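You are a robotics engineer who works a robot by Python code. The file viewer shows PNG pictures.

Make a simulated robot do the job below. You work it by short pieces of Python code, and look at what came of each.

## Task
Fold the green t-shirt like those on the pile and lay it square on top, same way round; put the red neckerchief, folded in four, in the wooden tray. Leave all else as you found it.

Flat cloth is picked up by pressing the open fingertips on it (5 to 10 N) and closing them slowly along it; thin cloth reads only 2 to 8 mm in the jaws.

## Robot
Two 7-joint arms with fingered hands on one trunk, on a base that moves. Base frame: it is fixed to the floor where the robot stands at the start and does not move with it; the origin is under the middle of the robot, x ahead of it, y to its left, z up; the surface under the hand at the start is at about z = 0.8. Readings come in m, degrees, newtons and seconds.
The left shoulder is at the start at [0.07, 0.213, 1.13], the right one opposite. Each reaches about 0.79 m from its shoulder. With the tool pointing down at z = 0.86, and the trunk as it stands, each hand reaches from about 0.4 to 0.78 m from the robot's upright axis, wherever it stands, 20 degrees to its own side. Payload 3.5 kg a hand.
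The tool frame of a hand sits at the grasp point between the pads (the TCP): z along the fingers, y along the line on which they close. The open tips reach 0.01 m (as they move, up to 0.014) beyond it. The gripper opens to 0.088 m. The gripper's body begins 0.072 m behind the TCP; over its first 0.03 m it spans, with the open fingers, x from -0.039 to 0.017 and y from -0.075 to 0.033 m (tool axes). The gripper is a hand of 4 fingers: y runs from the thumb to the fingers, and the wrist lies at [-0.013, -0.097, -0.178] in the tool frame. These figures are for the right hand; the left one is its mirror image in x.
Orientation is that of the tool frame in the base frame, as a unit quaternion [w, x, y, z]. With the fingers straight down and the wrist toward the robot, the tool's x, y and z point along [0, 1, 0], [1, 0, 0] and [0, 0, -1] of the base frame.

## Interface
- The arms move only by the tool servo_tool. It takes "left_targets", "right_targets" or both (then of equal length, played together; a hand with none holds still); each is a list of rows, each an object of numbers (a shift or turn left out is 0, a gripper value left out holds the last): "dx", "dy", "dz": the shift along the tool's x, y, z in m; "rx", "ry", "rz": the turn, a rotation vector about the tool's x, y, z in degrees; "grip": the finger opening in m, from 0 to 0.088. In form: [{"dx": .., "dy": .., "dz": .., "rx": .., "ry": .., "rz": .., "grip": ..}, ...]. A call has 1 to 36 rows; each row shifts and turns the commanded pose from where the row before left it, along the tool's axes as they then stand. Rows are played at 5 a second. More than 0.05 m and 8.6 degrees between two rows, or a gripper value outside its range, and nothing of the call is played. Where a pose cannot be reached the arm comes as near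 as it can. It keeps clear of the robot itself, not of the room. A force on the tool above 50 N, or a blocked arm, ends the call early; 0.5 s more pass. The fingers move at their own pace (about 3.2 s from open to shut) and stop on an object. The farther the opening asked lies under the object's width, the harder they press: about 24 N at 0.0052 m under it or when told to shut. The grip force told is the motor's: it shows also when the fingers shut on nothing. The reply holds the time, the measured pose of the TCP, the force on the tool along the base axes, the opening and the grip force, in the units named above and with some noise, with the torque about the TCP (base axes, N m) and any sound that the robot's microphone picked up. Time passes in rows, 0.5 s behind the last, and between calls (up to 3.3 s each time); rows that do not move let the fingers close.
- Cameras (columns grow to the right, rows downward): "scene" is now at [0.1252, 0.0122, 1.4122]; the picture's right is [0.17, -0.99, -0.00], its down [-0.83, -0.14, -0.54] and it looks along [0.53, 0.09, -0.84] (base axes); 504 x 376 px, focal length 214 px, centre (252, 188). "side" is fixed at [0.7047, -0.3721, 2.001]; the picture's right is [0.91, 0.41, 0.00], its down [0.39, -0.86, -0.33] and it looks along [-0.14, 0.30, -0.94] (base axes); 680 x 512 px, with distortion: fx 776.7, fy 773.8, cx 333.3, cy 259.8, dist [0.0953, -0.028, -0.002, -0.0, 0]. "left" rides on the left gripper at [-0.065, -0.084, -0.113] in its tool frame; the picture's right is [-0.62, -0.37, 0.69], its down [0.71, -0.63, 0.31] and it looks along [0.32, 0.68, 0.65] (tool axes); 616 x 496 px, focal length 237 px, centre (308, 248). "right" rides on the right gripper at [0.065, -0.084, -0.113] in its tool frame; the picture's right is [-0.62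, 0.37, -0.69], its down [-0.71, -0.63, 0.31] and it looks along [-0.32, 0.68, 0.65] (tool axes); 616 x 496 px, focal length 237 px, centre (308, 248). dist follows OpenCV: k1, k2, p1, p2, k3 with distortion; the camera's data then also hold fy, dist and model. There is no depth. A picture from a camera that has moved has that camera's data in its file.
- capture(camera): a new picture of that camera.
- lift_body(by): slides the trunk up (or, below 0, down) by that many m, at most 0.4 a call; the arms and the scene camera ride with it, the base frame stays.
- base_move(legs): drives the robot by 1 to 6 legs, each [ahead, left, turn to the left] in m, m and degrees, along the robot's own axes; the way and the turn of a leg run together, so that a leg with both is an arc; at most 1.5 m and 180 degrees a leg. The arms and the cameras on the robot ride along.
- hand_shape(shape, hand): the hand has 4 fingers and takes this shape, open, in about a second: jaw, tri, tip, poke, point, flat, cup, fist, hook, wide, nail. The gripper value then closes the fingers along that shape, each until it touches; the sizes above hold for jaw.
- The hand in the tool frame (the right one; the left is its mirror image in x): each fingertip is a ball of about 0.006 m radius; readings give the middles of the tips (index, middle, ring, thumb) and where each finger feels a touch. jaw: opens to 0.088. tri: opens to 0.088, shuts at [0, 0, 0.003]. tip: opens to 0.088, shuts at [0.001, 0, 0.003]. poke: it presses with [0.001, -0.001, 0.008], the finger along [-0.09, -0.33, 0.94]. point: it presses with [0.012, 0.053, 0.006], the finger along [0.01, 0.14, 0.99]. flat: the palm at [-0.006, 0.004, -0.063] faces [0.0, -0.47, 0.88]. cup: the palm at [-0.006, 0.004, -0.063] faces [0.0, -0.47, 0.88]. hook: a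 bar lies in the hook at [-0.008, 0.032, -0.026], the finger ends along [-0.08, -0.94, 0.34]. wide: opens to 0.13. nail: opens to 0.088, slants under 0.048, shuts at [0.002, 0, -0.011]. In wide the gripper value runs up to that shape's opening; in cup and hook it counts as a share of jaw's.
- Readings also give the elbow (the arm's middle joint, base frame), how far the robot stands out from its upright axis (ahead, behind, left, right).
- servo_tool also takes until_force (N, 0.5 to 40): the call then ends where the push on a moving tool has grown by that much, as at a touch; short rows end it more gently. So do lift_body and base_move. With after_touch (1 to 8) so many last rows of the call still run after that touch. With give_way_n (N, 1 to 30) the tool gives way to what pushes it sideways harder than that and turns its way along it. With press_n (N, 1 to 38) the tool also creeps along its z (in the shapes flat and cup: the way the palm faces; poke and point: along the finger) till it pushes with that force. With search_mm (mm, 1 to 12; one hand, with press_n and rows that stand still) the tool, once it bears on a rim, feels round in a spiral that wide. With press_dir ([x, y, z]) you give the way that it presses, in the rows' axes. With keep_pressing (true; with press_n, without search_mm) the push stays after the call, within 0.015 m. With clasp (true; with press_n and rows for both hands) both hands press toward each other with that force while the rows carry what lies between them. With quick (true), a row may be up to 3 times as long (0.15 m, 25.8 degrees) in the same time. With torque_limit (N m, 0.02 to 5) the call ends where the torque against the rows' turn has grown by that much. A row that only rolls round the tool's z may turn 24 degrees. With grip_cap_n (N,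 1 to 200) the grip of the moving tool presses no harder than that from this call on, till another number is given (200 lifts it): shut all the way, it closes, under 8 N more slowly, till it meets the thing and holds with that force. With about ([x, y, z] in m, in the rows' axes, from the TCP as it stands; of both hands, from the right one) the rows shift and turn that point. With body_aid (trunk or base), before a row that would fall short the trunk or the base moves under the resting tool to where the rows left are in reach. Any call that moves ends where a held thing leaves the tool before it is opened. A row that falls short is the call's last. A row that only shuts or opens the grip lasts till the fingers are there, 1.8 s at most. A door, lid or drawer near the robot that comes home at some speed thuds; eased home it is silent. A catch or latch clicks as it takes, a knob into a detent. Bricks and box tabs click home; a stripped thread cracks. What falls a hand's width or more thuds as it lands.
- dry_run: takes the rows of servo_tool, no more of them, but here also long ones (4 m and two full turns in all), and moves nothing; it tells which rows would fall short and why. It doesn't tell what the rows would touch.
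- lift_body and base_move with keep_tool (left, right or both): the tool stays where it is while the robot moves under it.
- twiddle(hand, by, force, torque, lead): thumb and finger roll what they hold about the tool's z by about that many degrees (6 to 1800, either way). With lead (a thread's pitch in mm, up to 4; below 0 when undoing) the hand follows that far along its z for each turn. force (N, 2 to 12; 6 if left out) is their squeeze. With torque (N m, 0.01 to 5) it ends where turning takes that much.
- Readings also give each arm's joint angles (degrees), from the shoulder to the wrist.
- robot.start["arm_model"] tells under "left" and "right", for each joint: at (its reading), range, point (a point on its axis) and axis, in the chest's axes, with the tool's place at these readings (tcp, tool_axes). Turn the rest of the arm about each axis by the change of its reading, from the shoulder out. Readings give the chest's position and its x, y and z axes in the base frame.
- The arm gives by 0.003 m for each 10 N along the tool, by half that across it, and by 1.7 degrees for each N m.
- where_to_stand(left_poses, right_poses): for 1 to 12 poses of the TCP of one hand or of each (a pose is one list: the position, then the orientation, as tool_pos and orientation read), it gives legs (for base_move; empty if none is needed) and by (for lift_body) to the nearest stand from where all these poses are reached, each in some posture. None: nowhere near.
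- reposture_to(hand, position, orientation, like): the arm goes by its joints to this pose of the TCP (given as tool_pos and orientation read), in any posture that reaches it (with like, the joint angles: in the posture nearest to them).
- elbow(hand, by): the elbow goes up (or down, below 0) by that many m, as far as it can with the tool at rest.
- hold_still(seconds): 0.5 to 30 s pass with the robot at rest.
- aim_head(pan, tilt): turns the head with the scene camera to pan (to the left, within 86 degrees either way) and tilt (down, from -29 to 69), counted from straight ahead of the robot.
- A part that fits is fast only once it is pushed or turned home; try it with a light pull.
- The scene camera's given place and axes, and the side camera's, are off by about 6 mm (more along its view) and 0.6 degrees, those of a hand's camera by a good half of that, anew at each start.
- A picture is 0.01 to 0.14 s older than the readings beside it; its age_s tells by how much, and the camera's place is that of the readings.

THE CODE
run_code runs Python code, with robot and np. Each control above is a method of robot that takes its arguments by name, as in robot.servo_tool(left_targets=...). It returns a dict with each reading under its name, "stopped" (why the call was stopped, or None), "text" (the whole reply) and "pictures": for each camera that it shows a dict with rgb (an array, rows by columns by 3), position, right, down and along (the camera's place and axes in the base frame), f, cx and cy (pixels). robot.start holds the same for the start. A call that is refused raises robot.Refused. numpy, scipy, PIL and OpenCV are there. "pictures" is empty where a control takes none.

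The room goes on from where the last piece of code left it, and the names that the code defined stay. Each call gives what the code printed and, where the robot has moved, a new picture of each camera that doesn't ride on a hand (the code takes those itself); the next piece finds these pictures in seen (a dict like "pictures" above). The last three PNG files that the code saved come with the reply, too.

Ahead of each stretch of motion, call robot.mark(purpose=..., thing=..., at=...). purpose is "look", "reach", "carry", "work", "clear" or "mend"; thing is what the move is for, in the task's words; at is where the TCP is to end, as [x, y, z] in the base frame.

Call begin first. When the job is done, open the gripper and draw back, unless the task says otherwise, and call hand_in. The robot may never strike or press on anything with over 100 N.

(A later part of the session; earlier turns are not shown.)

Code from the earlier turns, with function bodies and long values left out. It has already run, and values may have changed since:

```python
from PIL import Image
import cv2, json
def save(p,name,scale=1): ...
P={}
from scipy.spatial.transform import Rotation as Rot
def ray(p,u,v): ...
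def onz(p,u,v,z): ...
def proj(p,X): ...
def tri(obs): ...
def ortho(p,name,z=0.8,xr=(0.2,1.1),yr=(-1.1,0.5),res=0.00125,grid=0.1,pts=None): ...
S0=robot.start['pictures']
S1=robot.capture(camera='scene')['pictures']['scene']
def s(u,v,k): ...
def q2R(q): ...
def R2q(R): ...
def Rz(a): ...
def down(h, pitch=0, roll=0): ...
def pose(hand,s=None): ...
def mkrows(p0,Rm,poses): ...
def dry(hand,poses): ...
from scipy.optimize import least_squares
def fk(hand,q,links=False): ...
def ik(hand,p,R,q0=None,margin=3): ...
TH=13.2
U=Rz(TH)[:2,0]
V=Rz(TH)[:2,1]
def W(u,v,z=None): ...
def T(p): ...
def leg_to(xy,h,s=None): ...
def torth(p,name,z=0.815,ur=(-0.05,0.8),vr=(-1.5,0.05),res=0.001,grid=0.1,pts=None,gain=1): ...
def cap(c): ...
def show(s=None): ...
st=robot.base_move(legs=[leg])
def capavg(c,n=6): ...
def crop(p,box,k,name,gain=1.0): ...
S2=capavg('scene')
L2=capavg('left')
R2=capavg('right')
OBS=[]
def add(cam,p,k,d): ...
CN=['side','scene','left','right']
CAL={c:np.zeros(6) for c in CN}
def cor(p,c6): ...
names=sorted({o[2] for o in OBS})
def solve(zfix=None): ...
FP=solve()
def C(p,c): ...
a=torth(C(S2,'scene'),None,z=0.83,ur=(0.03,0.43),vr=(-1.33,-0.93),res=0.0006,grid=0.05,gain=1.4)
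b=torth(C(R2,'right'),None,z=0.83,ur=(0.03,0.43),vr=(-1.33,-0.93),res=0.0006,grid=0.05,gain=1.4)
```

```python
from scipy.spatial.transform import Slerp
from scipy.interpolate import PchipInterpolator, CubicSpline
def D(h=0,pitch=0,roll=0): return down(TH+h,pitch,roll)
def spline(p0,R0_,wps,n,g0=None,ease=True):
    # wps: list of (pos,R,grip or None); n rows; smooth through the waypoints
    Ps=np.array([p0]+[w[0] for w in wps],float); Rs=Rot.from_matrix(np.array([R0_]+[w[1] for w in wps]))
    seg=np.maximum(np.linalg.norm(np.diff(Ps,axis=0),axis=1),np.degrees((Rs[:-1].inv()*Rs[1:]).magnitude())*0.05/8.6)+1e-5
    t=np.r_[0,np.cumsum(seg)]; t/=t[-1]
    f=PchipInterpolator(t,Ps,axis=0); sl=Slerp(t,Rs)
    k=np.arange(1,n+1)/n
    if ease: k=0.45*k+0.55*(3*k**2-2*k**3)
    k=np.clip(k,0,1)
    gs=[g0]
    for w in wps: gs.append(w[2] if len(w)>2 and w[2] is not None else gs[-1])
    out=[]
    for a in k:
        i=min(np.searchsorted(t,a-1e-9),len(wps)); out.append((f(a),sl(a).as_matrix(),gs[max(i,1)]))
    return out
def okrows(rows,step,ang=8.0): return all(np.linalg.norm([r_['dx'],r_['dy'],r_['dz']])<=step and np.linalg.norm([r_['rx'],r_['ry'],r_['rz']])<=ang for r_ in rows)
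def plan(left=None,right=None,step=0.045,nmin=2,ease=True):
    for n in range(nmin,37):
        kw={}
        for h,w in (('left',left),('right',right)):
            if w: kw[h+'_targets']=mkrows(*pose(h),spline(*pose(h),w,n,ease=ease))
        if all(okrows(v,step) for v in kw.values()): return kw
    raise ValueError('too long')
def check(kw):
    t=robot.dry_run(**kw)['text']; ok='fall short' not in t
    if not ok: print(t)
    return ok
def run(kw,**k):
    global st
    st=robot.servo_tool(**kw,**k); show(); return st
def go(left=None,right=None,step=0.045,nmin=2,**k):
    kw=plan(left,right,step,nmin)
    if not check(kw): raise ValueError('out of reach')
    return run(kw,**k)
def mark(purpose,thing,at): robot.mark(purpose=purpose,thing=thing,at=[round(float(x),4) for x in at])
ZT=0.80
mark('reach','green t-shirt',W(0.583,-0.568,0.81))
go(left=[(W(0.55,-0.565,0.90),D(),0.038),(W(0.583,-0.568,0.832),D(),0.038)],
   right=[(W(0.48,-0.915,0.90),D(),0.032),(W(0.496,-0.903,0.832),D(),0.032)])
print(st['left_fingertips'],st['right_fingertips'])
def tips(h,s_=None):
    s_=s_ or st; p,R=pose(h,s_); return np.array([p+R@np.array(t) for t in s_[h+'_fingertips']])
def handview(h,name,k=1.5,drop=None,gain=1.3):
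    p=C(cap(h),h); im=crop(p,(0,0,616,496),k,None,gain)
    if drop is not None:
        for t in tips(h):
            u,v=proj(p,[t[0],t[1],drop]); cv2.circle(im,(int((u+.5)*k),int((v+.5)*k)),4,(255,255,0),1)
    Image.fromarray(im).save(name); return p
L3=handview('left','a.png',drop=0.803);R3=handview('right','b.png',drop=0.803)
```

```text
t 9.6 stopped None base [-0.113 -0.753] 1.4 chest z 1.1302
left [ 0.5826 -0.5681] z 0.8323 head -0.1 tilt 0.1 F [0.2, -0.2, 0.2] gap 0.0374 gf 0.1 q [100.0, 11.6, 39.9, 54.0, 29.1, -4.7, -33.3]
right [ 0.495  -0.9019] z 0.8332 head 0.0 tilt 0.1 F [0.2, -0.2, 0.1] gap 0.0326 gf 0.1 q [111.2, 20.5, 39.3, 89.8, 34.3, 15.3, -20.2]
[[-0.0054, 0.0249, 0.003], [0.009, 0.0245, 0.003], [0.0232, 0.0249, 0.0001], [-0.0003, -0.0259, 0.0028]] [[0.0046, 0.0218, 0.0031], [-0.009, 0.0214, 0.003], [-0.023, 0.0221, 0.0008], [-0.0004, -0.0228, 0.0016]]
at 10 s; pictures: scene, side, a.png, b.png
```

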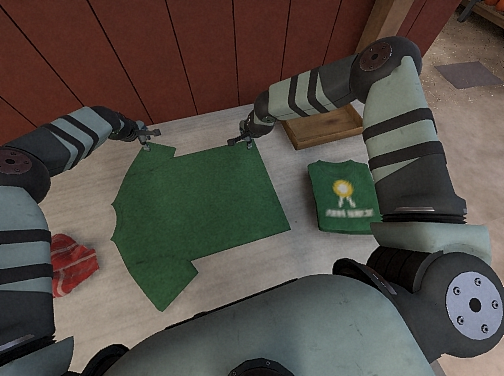

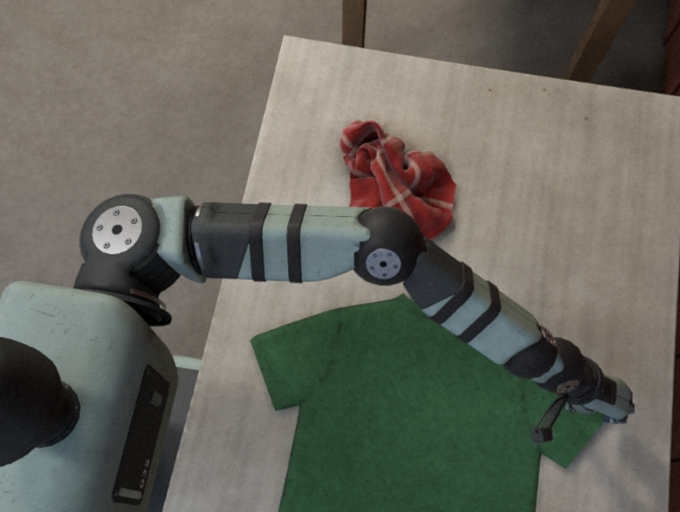

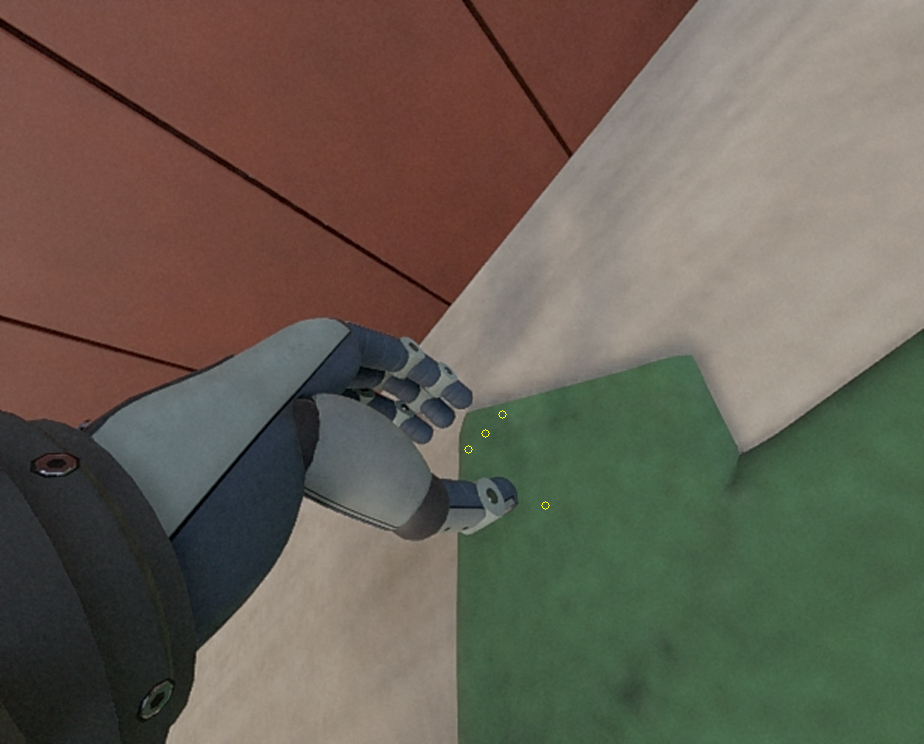

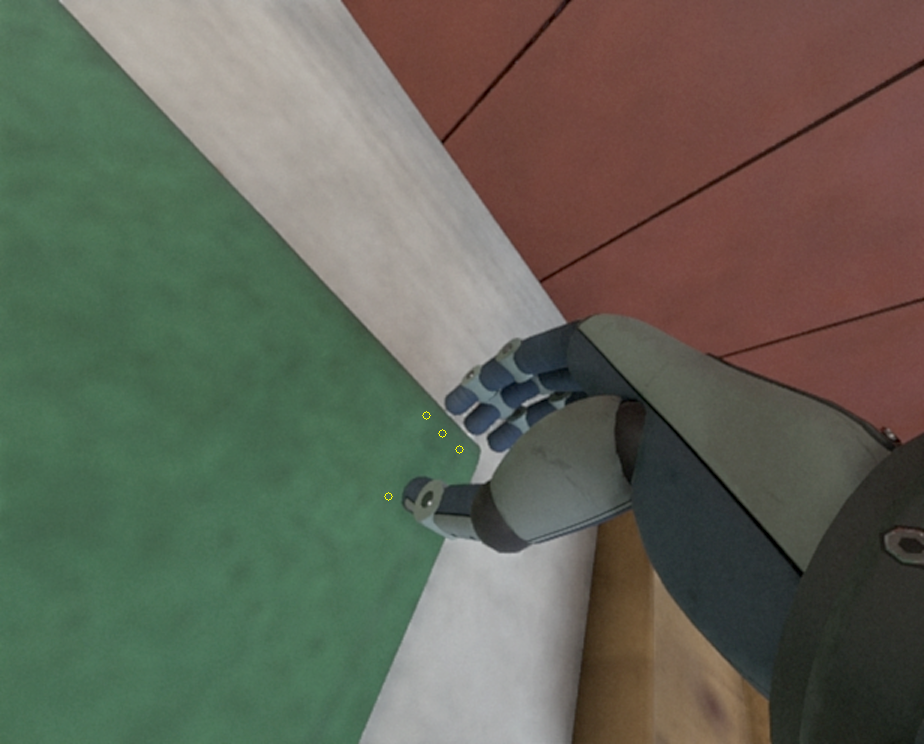

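```python
mark('reach','green t-shirt',W(0.565,-0.568,0.81))
go(left=[(W(0.584,-0.568,0.818),D())],right=[(W(0.497,-0.905,0.818),D())],step=0.01)
Z=dict(dx=0,dy=0,dz=0)
def pinch(spec,n=7,pre=4,f=7,**k):
    # spec: hand -> (start gap, share of the half gap by which the TCP moves toward the thumb (+) or the fingers (-))
    kw={}
    for h,(g,sh) in spec.items():
        rows=[dict(Z) for _ in range(pre)]
        for i in range(1,n+1): rows.append(dict(dy=-sh*g/2/n,grip=round(g*(1-i/n),5)))
        rows+=[dict(Z),dict(Z)]
        kw[h+'_targets']=rows
    return run(kw,press_n=f,**k)
pinch({'left':(0.038,1),'right':(0.032,1)})
print(st['text'])
L3=handview('left','a.png');R3=handview('right','b.png')
```

```text
t 11.1 stopped None base [-0.113 -0.753] 1.4 chest z 1.1302
left [ 0.583  -0.5671] z 0.8183 head -0.1 tilt 0.1 F [0.1, 0.0, 0.2] gap 0.0374 gf 0.0 q [98.0, 11.1, 39.4, 52.2, 27.9, -4.5, -33.4]
right [ 0.4971 -0.9053] z 0.8181 head 0.0 tilt 0.1 F [0.5, -0.3, 0.0] gap 0.0326 gf 0.0 q [109.0, 20.3, 38.4, 88.1, 32.4, 15.9, -21.1]
t 14.3 stopped stopped in row 13 (right hand): the held thing left the tool; the commanded pose is now the measured one base [-0.114 -0.753] 1.4 chest z 1.1303
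left [ 0.566  -0.5681] z 0.8062 head 0.0 tilt 0.6 F [0.7, -0.2, 1.2] gap 0.0059 gf 23.9 q [98.8, 13.4, 39.3, 59.2, 26.9, 0.5, -31.9]
right [ 0.4821 -0.9047] z 0.8117 head 0.0 tilt 0.3 F [-0.9, -0.5, 6.3] gap 0.0 gf 0.0 q [109.2, 21.1, 37.9, 91.7, 32.2, 18.8, -19.8]
time: 14.3
left_tool_pos: [0.9608, -0.0658, 0.8062]
left_orientation: [0.005, 0.621, 0.784, 0.001]
left_ft_force: [0.7, -0.2, 1.2]
left_mean force: [1.41, -1.07, 7.79]
left_torque: [0.02, 0.01, 0.02]
left_finger_gap: 0.0059
left_grasp_force: 23.9
left_shape: jaw
left_fingertips: [[-0.0121, 0.0082, 0.0014], [0.0094, 0.0067, 0.0019], [0.0234, 0.006, -0.0003], [-0.0027, 0.0041, -0.0034]]
left_joint angles: [98.8, 13.4, 39.3, 59.2, 26.9, 0.5, -31.9]
left_elbow: [0.6242, -0.0569, 1.153]
right_tool_pos: [0.956, -0.4127, 0.8117]
right_orientation: [0.002, 0.621, 0.784, 0.002]
right_ft_force: [-0.9, -0.5, 6.3]
right_mean force: [1.9, 0.06, 5.57]
right_torque: [0.05, 0.03, 0.04]
right_finger_gap: 0.0
right_grasp_force: 0.0
right_shape: jaw
right_fingertips: [[0.0053, 0.0022, 0.0035], [-0.0088, 0.001, 0.0021], [-0.0234, 0.0003, 0.0016], [-0.0011, 0.0073, -0.002]]
right_joint angles: [109.2, 21.1, 37.9, 91.7, 32.2, 18.8, -19.8]
right_elbow: [0.7501, -0.6091, 1.201]
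left joints allow a turn about the tool's z of: [50.0, -40.0]
right joints allow a turn about the tool's z of: [70.0, -110.0]
trunk travel left (down, up): [-0.693, 0.147]
robot x, y, heading: [0.3413, -0.4007, 14.6]
stands out: [0.73, 0.26, 0.34, 0.38]
chest position: [0.3441, -0.402, 1.1303]
chest axes: [[0.9676, 0.2526, -0.0031], [-0.2526, 0.9676, -0.0003], [0.003, 0.001, 1.0]]
head pan, tilt: [-18.0, 60.0]
stopped in row 13 (right hand): the held thing left the tool; the commanded pose is now the measured one
at 15 s; pictures: scene, side, a.png, b.png
```

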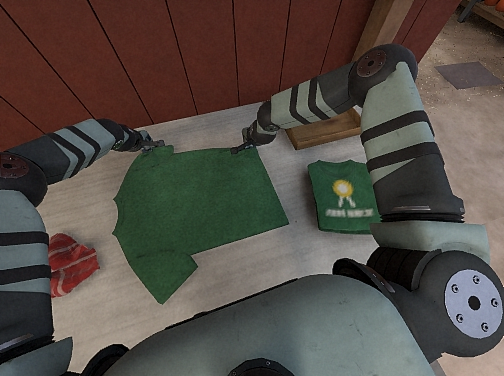

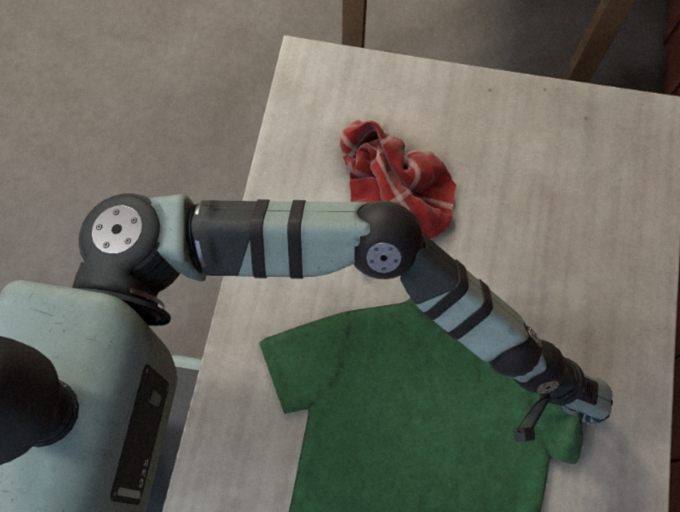

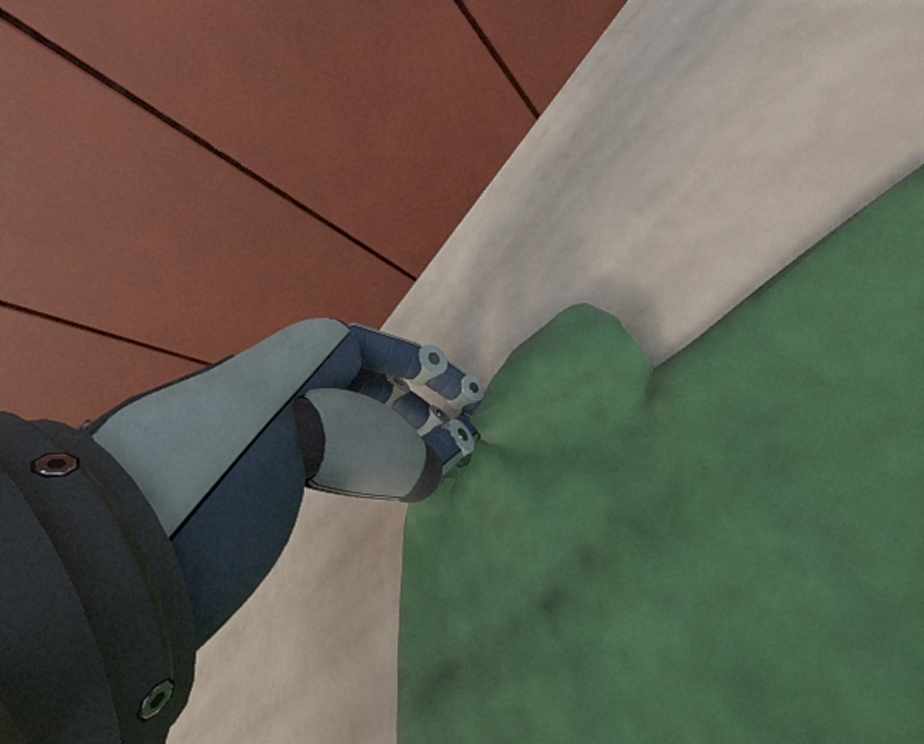

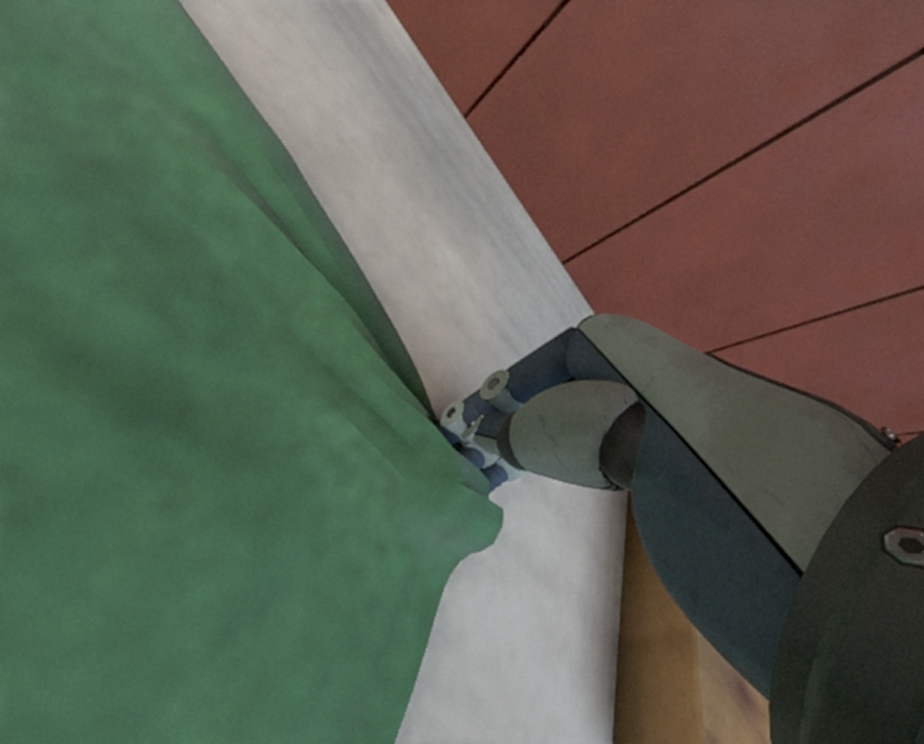

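```python
L3=capavg('left',4);R3=capavg('right',4)
a=crop(L3,(250,210,400,360),5,None,1.6);b=crop(R3,(230,220,380,370),5,None,1.6)
Image.fromarray(np.hstack([a,b])).save('a.png')
S3=capavg('scene',4)
torth(C(S3,'scene'),'b.png',z=0.804,ur=(0,0.7),vr=(-1.0,-0.35),res=0.0007,grid=0.05,pts=FP.values(),gain=1.3)
c=robot.capture(camera='side'); print(c['text'])
```

```text
taken
at 21 s; pictures: a.png, b.png
```

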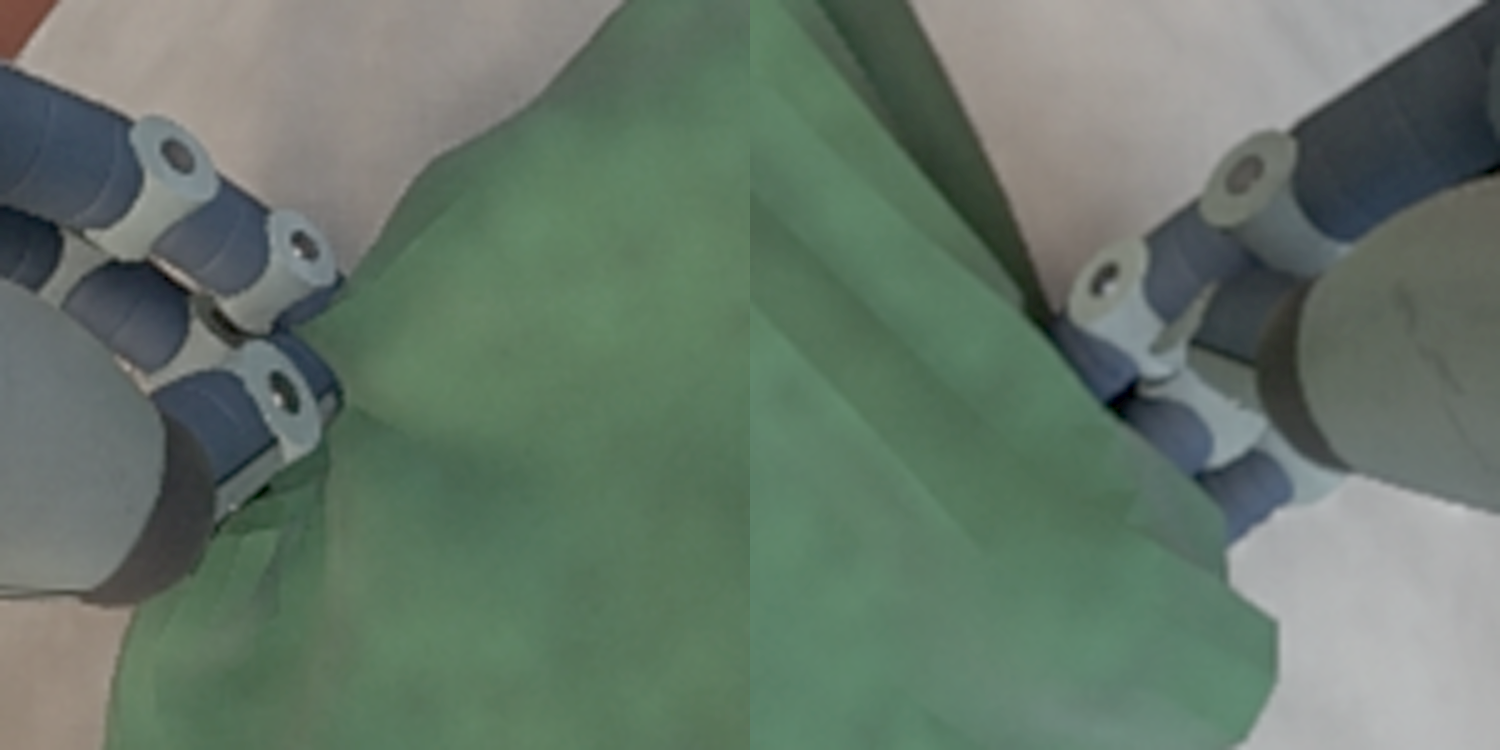

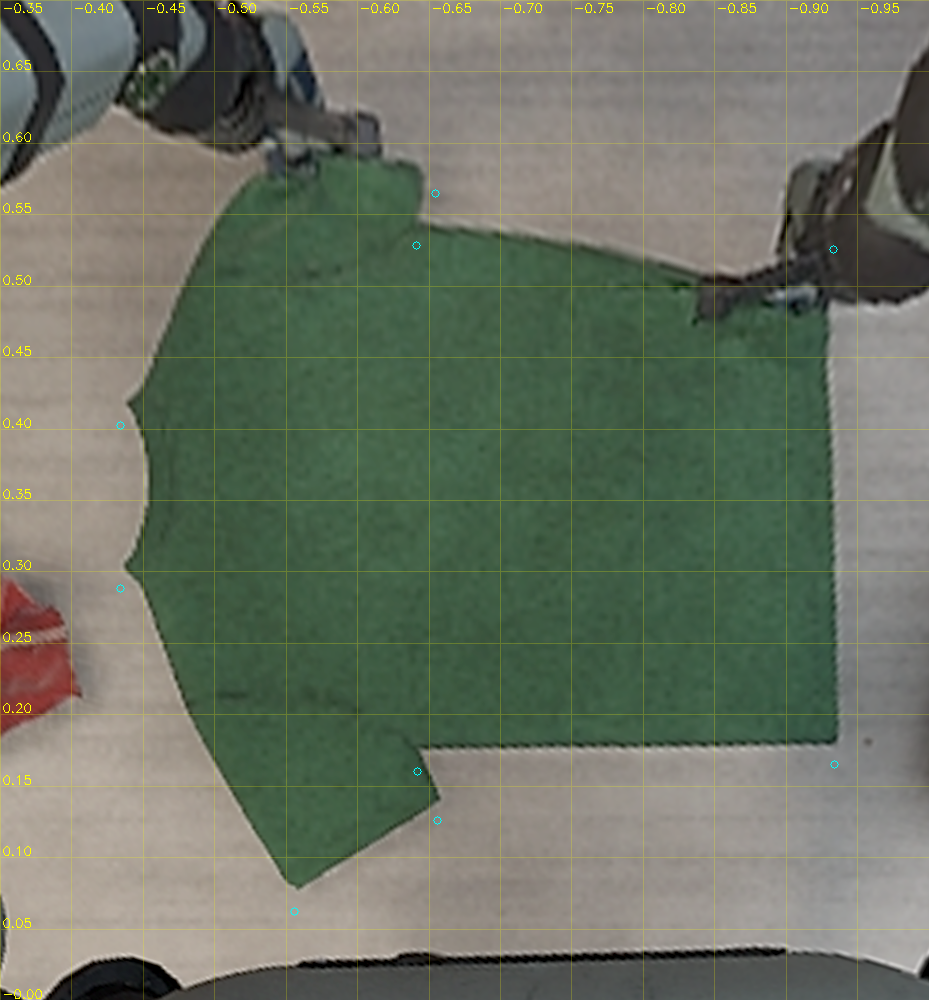

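```python
mark('mend','green t-shirt',W(0.487,-0.905,0.836))
go(right=[(W(0.487,-0.905,0.836),D())],step=0.01)
print(st['right_fingertips'],st['left_fingertips'])
R3=handview('right','a.png',drop=0.803)
torth(R3,'b.png',z=0.804,ur=(0.38,0.62),vr=(-1.0,-0.7),res=0.0004,grid=0.02,gain=1.3)
```

```text
t 23.6 stopped None base [-0.113 -0.753] 1.4 chest z 1.1302
left [ 0.5665 -0.5687] z 0.8067 head 0.0 tilt 0.5 F [0.1, 0.1, 3.4] gap 0.0022 gf 24.0 q [98.9, 13.4, 39.3, 59.3, 27.1, 0.6, -31.9]
right [ 0.4866 -0.9067] z 0.8325 head 0.1 tilt 0.2 F [0.2, 0.0, -0.3] gap 0.0 gf 2.8 q [112.1, 21.4, 38.3, 92.2, 33.7, 16.3, -19.6]
[[0.0053, 0.0022, 0.0035], [-0.0093, -0.0059, -0.0011], [-0.0231, 0.002, -0.0002], [-0.0017, 0.0107, -0.0032]] [[-0.0085, 0.0079, 0.0029], [0.0088, 0.0083, 0.0024], [0.0231, 0.0034, 0.0], [0.0005, 0.0061, -0.0033]]
at 24 s; pictures: scene, side, a.png, b.png
```

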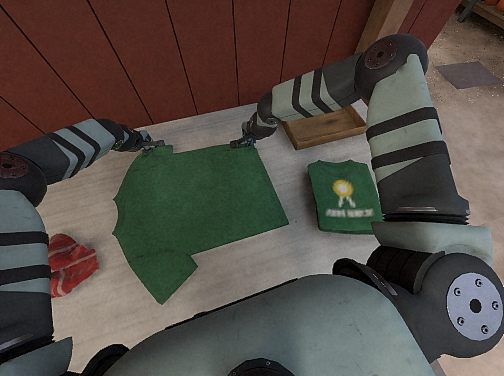

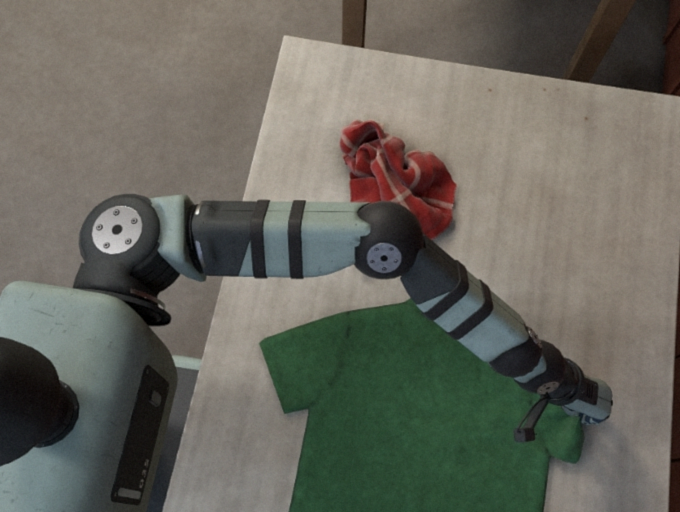

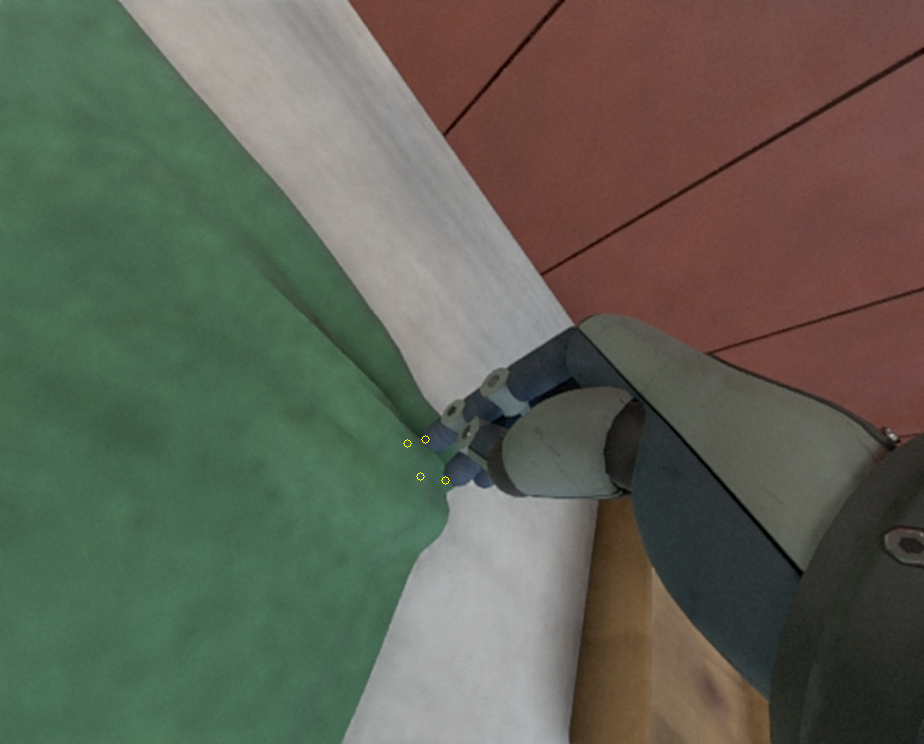

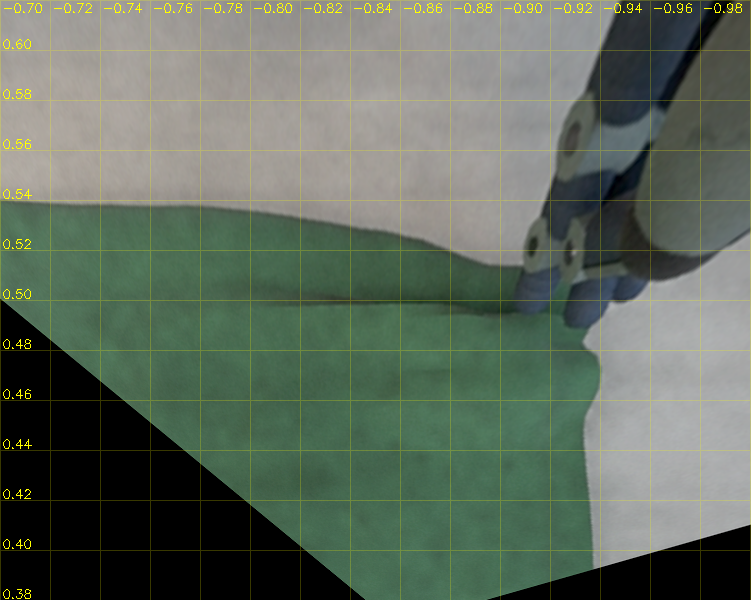

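```python
def hd(h): return np.array([np.cos(np.radians(h)),np.sin(np.radians(h))])
h=-52; cor_=np.array([0.511,-0.932])
# middle finger just inside the corner
def tcp_for(hand,pt,h,gap,who='fingers'):
    y=hd(h); x=hd(h+90); m=1 if hand=='right' else -1
    off=(-0.003*m*x+(gap/2+0.006)*y) if who=='fingers' else (-(gap/2+0.006)*y)
    return np.array(pt)-off
q=tcp_for('right',cor_-0.008*hd(h),h,0.046); print(q)
mark('mend','green t-shirt',W(*q,0.836))
go(right=[(W(*q,0.838),D(h),0.046)],nmin=9)
print(st['right_fingertips'],st['left_fingertips'])
R3=handview('right','a.png',drop=0.803)
torth(R3,'b.png',z=0.804,ur=(0.38,0.62),vr=(-1.0,-0.7),res=0.0004,grid=0.02,gain=1.3,pts=[T(t) for t in tips('right')])
```

```text
[ 0.49058456 -0.90099662]
t 26.7 stopped None base [-0.113 -0.753] 1.4 chest z 1.1302
left [ 0.5665 -0.5688] z 0.8067 head -0.1 tilt 0.5 F [0.0, -0.2, 3.8] gap 0.0022 gf 24.0 q [98.9, 13.4, 39.3, 59.4, 27.0, 0.6, -31.9]
right [ 0.4909 -0.8999] z 0.8386 head -52.3 tilt 0.3 F [0.2, 0.1, 0.1] gap 0.0474 gf 0.1 q [103.1, 0.3, 46.6, 65.2, 73.2, 3.0, 28.5]
[[0.0051, 0.0289, 0.0043], [-0.01, 0.029, 0.0042], [-0.0233, 0.0303, 0.0001], [-0.0012, -0.0304, 0.0033]] [[-0.0085, 0.0079, 0.0029], [0.0088, 0.0083, 0.0024], [0.0231, 0.0034, 0.0], [-0.0004, 0.0064, -0.0027]]
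at 27 s; pictures: scene, side, a.png, b.png
```

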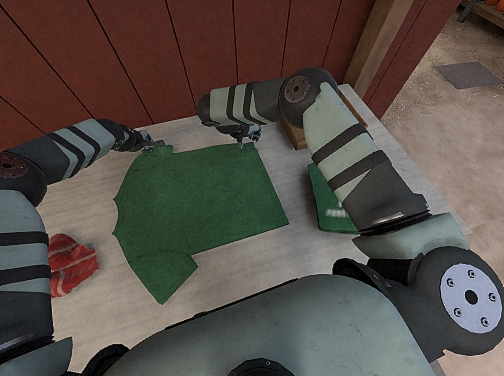

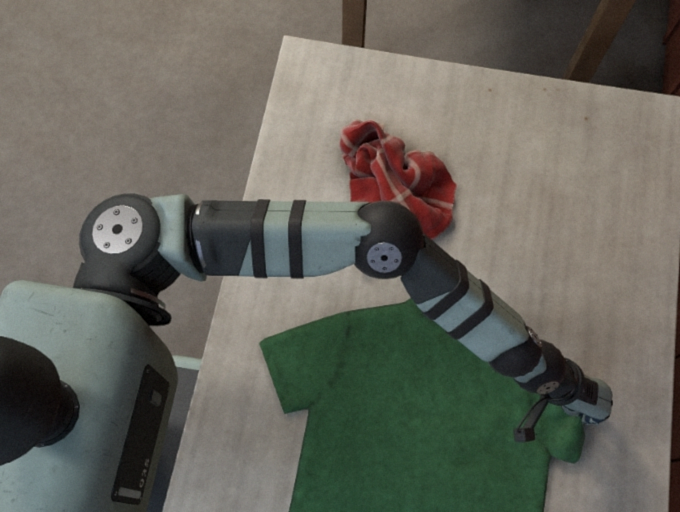

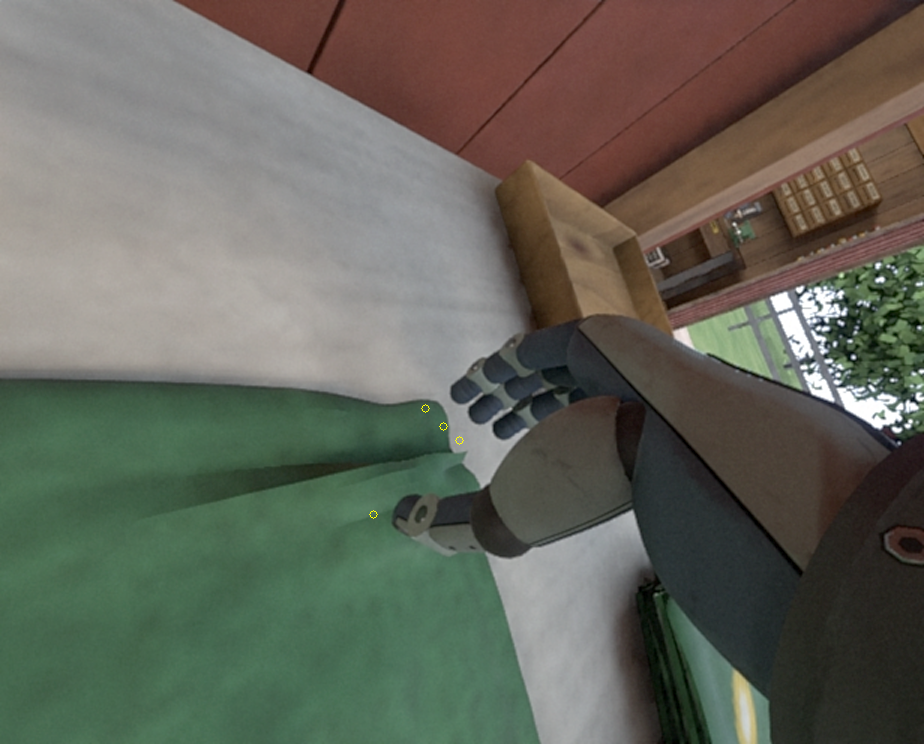

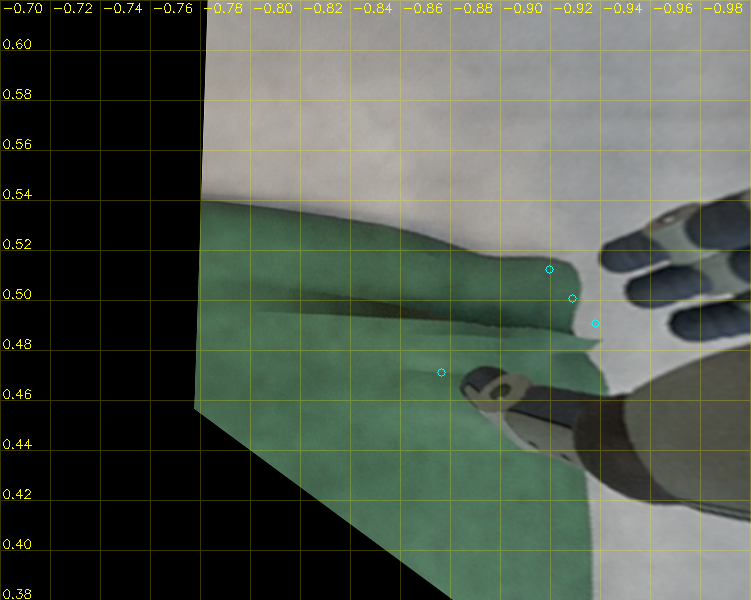

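```python
mark('mend','green t-shirt',W(0.487,-0.876,0.813))
go(right=[(W(0.501,-0.897,0.830),D(-57)),(W(0.501,-0.897,0.818),D(-57))],step=0.008)
pinch({'right':(0.046,1.15)},n=9,pre=3,f=4.5,grip_cap_n=10)
print(st['right_fingertips'],st['right_mean force'] if 'right_mean force' in st else '')
R3=handview('right','a.png')
crop(R3,(230,220,380,370),6,'b.png',1.6)
```

```text
t 28.9 stopped None base [-0.113 -0.753] 1.4 chest z 1.1307
left [ 0.5662 -0.569 ] z 0.8067 head -0.1 tilt 0.5 F [-0.1, -0.7, 3.7] gap 0.0019 gf 23.7 q [98.9, 13.4, 39.3, 59.4, 27.0, 0.6, -31.9]
right [ 0.501  -0.8972] z 0.8179 head -56.5 tilt 0.2 F [0.5, 0.1, -0.1] gap 0.0474 gf 0.0 q [99.9, -6.8, 37.3, 55.7, 69.2, -5.7, 31.8]
t 32.4 stopped None base [-0.113 -0.753] 1.4 chest z 1.1307
left [ 0.5662 -0.5685] z 0.8067 head -0.1 tilt 0.5 F [0.1, -0.4, 3.4] gap 0.0019 gf 24.4 q [98.8, 13.3, 39.3, 59.2, 27.0, 0.5, -31.9]
right [ 0.4871 -0.8767] z 0.8119 head -57.0 tilt 0.5 F [1.5, -1.0, 5.0] gap 0.0096 gf 9.7 q [99.3, -9.2, 38.4, 56.7, 71.2, -5.2, 35.2]
[[0.0053, 0.0089, 0.0023], [-0.0089, 0.0082, 0.0021], [-0.0235, 0.0051, 0.0017], [0.0008, -0.0056, 0.0004]] [1.6, -1.05, 4.91]
at 33 s; pictures: scene, side, a.png, b.png
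```

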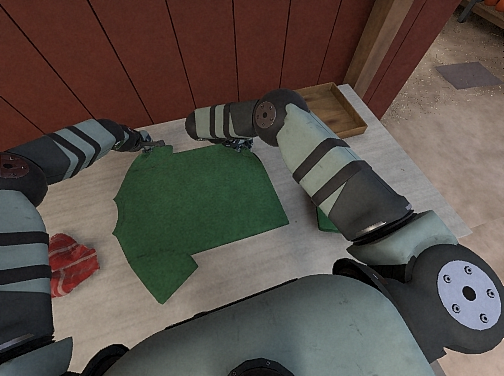

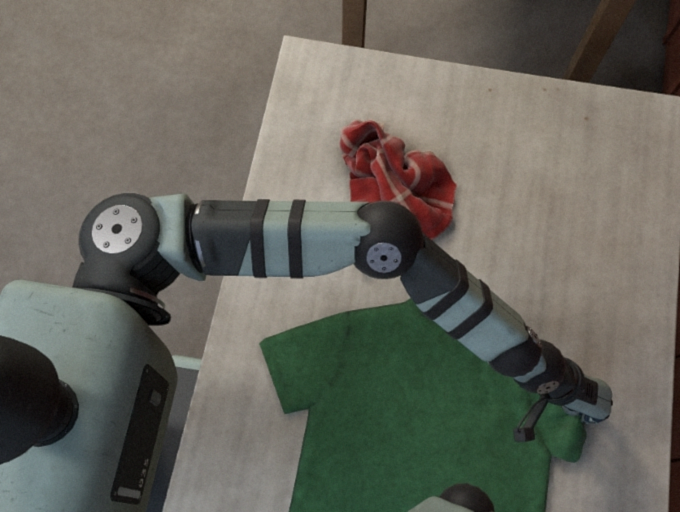

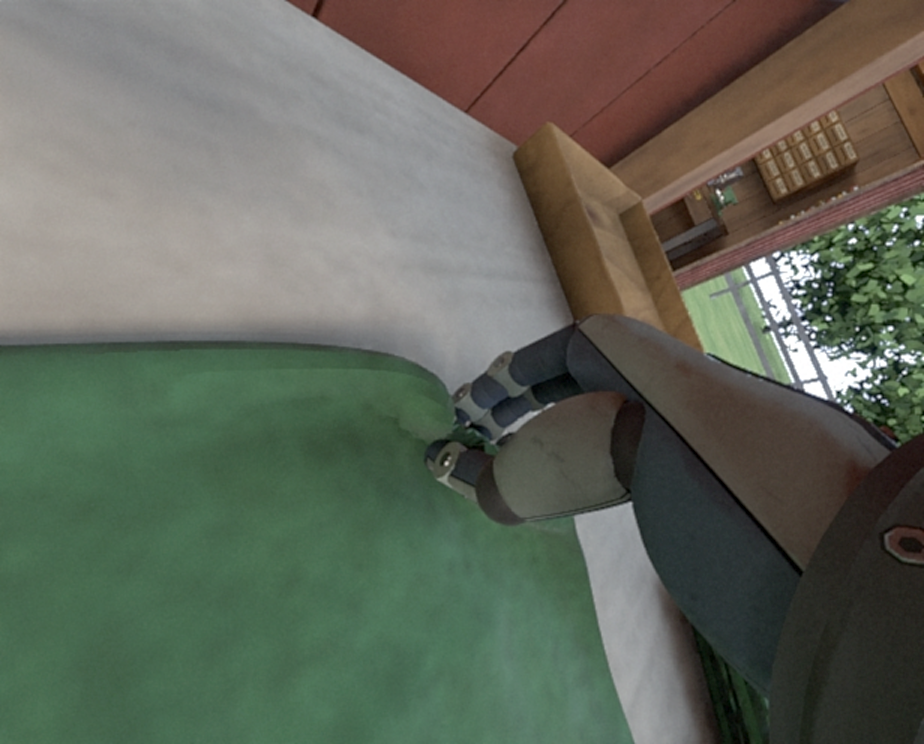

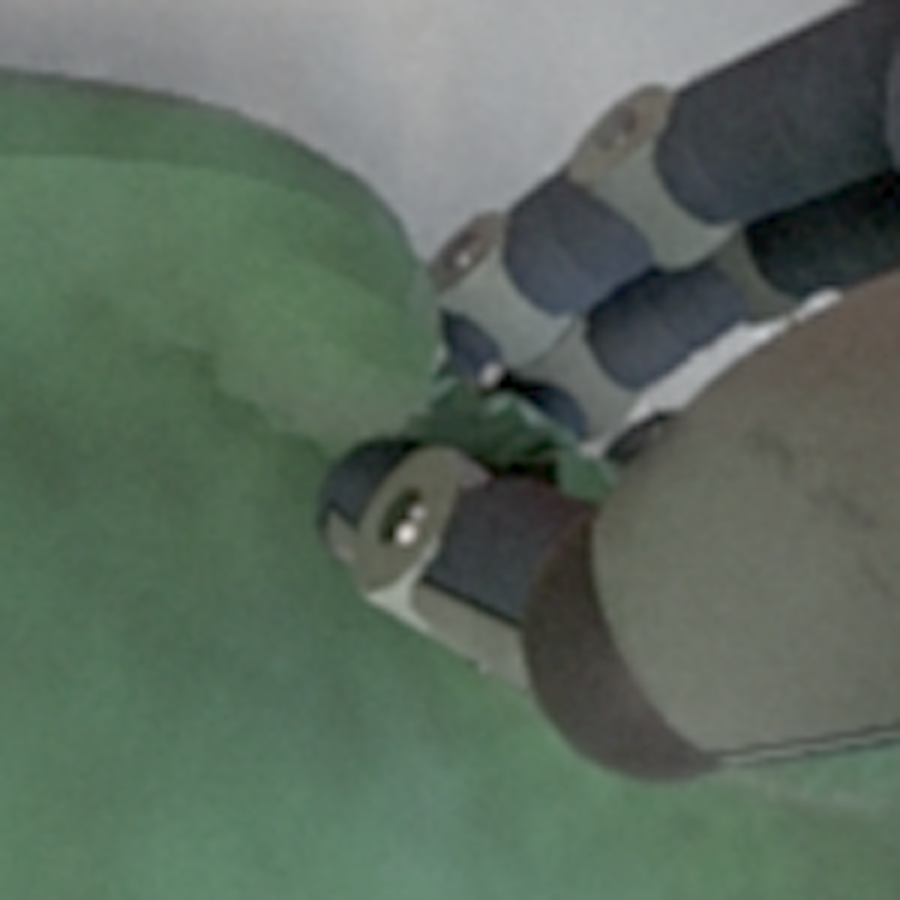

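```python
def Rv(a): return Rot.from_rotvec(np.radians(-a)*np.r_[V,0]).as_matrix()   # a>0: fingers lean to point toward +u
def Ru(a): return Rot.from_rotvec(np.radians(a)*np.r_[U,0]).as_matrix()    # a>0: fingers lean to point toward +v
Lw=[(W(0.55,-0.569,0.86),Rv(4)@D()),(W(0.47,-0.569,0.905),Rv(12)@D()),(W(0.39,-0.569,0.875),Rv(20)@D()),(W(0.356,-0.569,0.83),Rv(25)@D())]
Rw=[(W(0.484,-0.877,0.84),Rv(4)@D(-55)),(W(0.458,-0.877,0.858),Rv(12)@D(-50)),(W(0.43,-0.877,0.848),Rv(20)@D(-45)),(W(0.416,-0.877,0.832),Rv(25)@D(-42))]
def sync(wl,wr,n):
    # both hands pass their waypoints at the same moments
    kw={}; ref=None
    ws={h:w for h,w in (('left',wl),('right',wr)) if w}
    seg=np.max([np.linalg.norm(np.diff(np.array([pose(h)[0]]+[x[0] for x in w]),axis=0),axis=1) for h,w in ws.items()],0)+1e-4
    segr=np.max([np.degrees((lambda Rs:(Rs[:-1].inv()*Rs[1:]).magnitude())(Rot.from_matrix(np.array([pose(h)[1]]+[x[1] for x in w])))) for h,w in ws.items()],0)*0.004
    t=np.r_[0,np.cumsum(np.maximum(seg,segr))]; t/=t[-1]
    k=np.arange(1,n+1)/n; k=np.clip(0.5*k+0.5*(3*k**2-2*k**3),0,1)
    for h,w in ws.items():
        p0,R_=pose(h); f=PchipInterpolator(t,np.array([p0]+[x[0] for x in w]),axis=0); sl=Slerp(t,Rot.from_matrix(np.array([R_]+[x[1] for x in w])))
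        gs=[x[2] if len(x)>2 else None for x in w]
        kw[h+'_targets']=mkrows(p0,R_,[(f(a),sl(a).as_matrix(),gs[min(max(np.searchsorted(t,a-1e-9),1),len(w))-1]) for a in k])
    assert all(okrows(v,0.049,8.5) for v in kw.values()),'rows too long'
    return kw
kw=sync(Lw,Rw,18)
if check(kw):
    mark('work','green t-shirt',Lw[-1][0]); run(kw,grip_cap_n=12)
    print(st['right_fingertips'],st['left_fingertips'])
    L3=handview('left','a.png');R3=handview('right','b.png')
    torth(C(cap('scene'),'scene'),'c.png',z=0.806,ur=(0,0.7),vr=(-1.0,-0.35),res=0.0007,grid=0.05,gain=1.3)
```

```text
t 37.4 stopped None base [-0.113 -0.753] 1.4 chest z 1.1308
left [ 0.3557 -0.5699] z 0.8289 head 0.3 tilt 24.7 F [-0.1, -0.6, -0.1] gap 0.0004 gf 12.2 q [114.5, 18.8, 13.2, 130.2, -5.9, 74.7, -29.1]
right [ 0.4157 -0.8767] z 0.8303 head -44.6 tilt 24.8 F [0.4, 0.5, 0.9] gap 0.0056 gf 11.5 q [109.3, -11.6, 32.6, 106.1, 75.0, 30.2, 81.1]
[[0.0057, 0.0081, 0.003], [-0.0092, 0.006, 0.0035], [-0.0233, 0.0018, -0.0002], [0.0018, -0.0053, 0.0015]] [[-0.0074, 0.007, 0.0028], [0.0092, 0.0079, 0.0032], [0.0232, 0.0023, 0.0003], [0.0006, 0.0074, -0.0036]]
at 39 s; pictures: scene, side, a.png, b.png, c.png
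```

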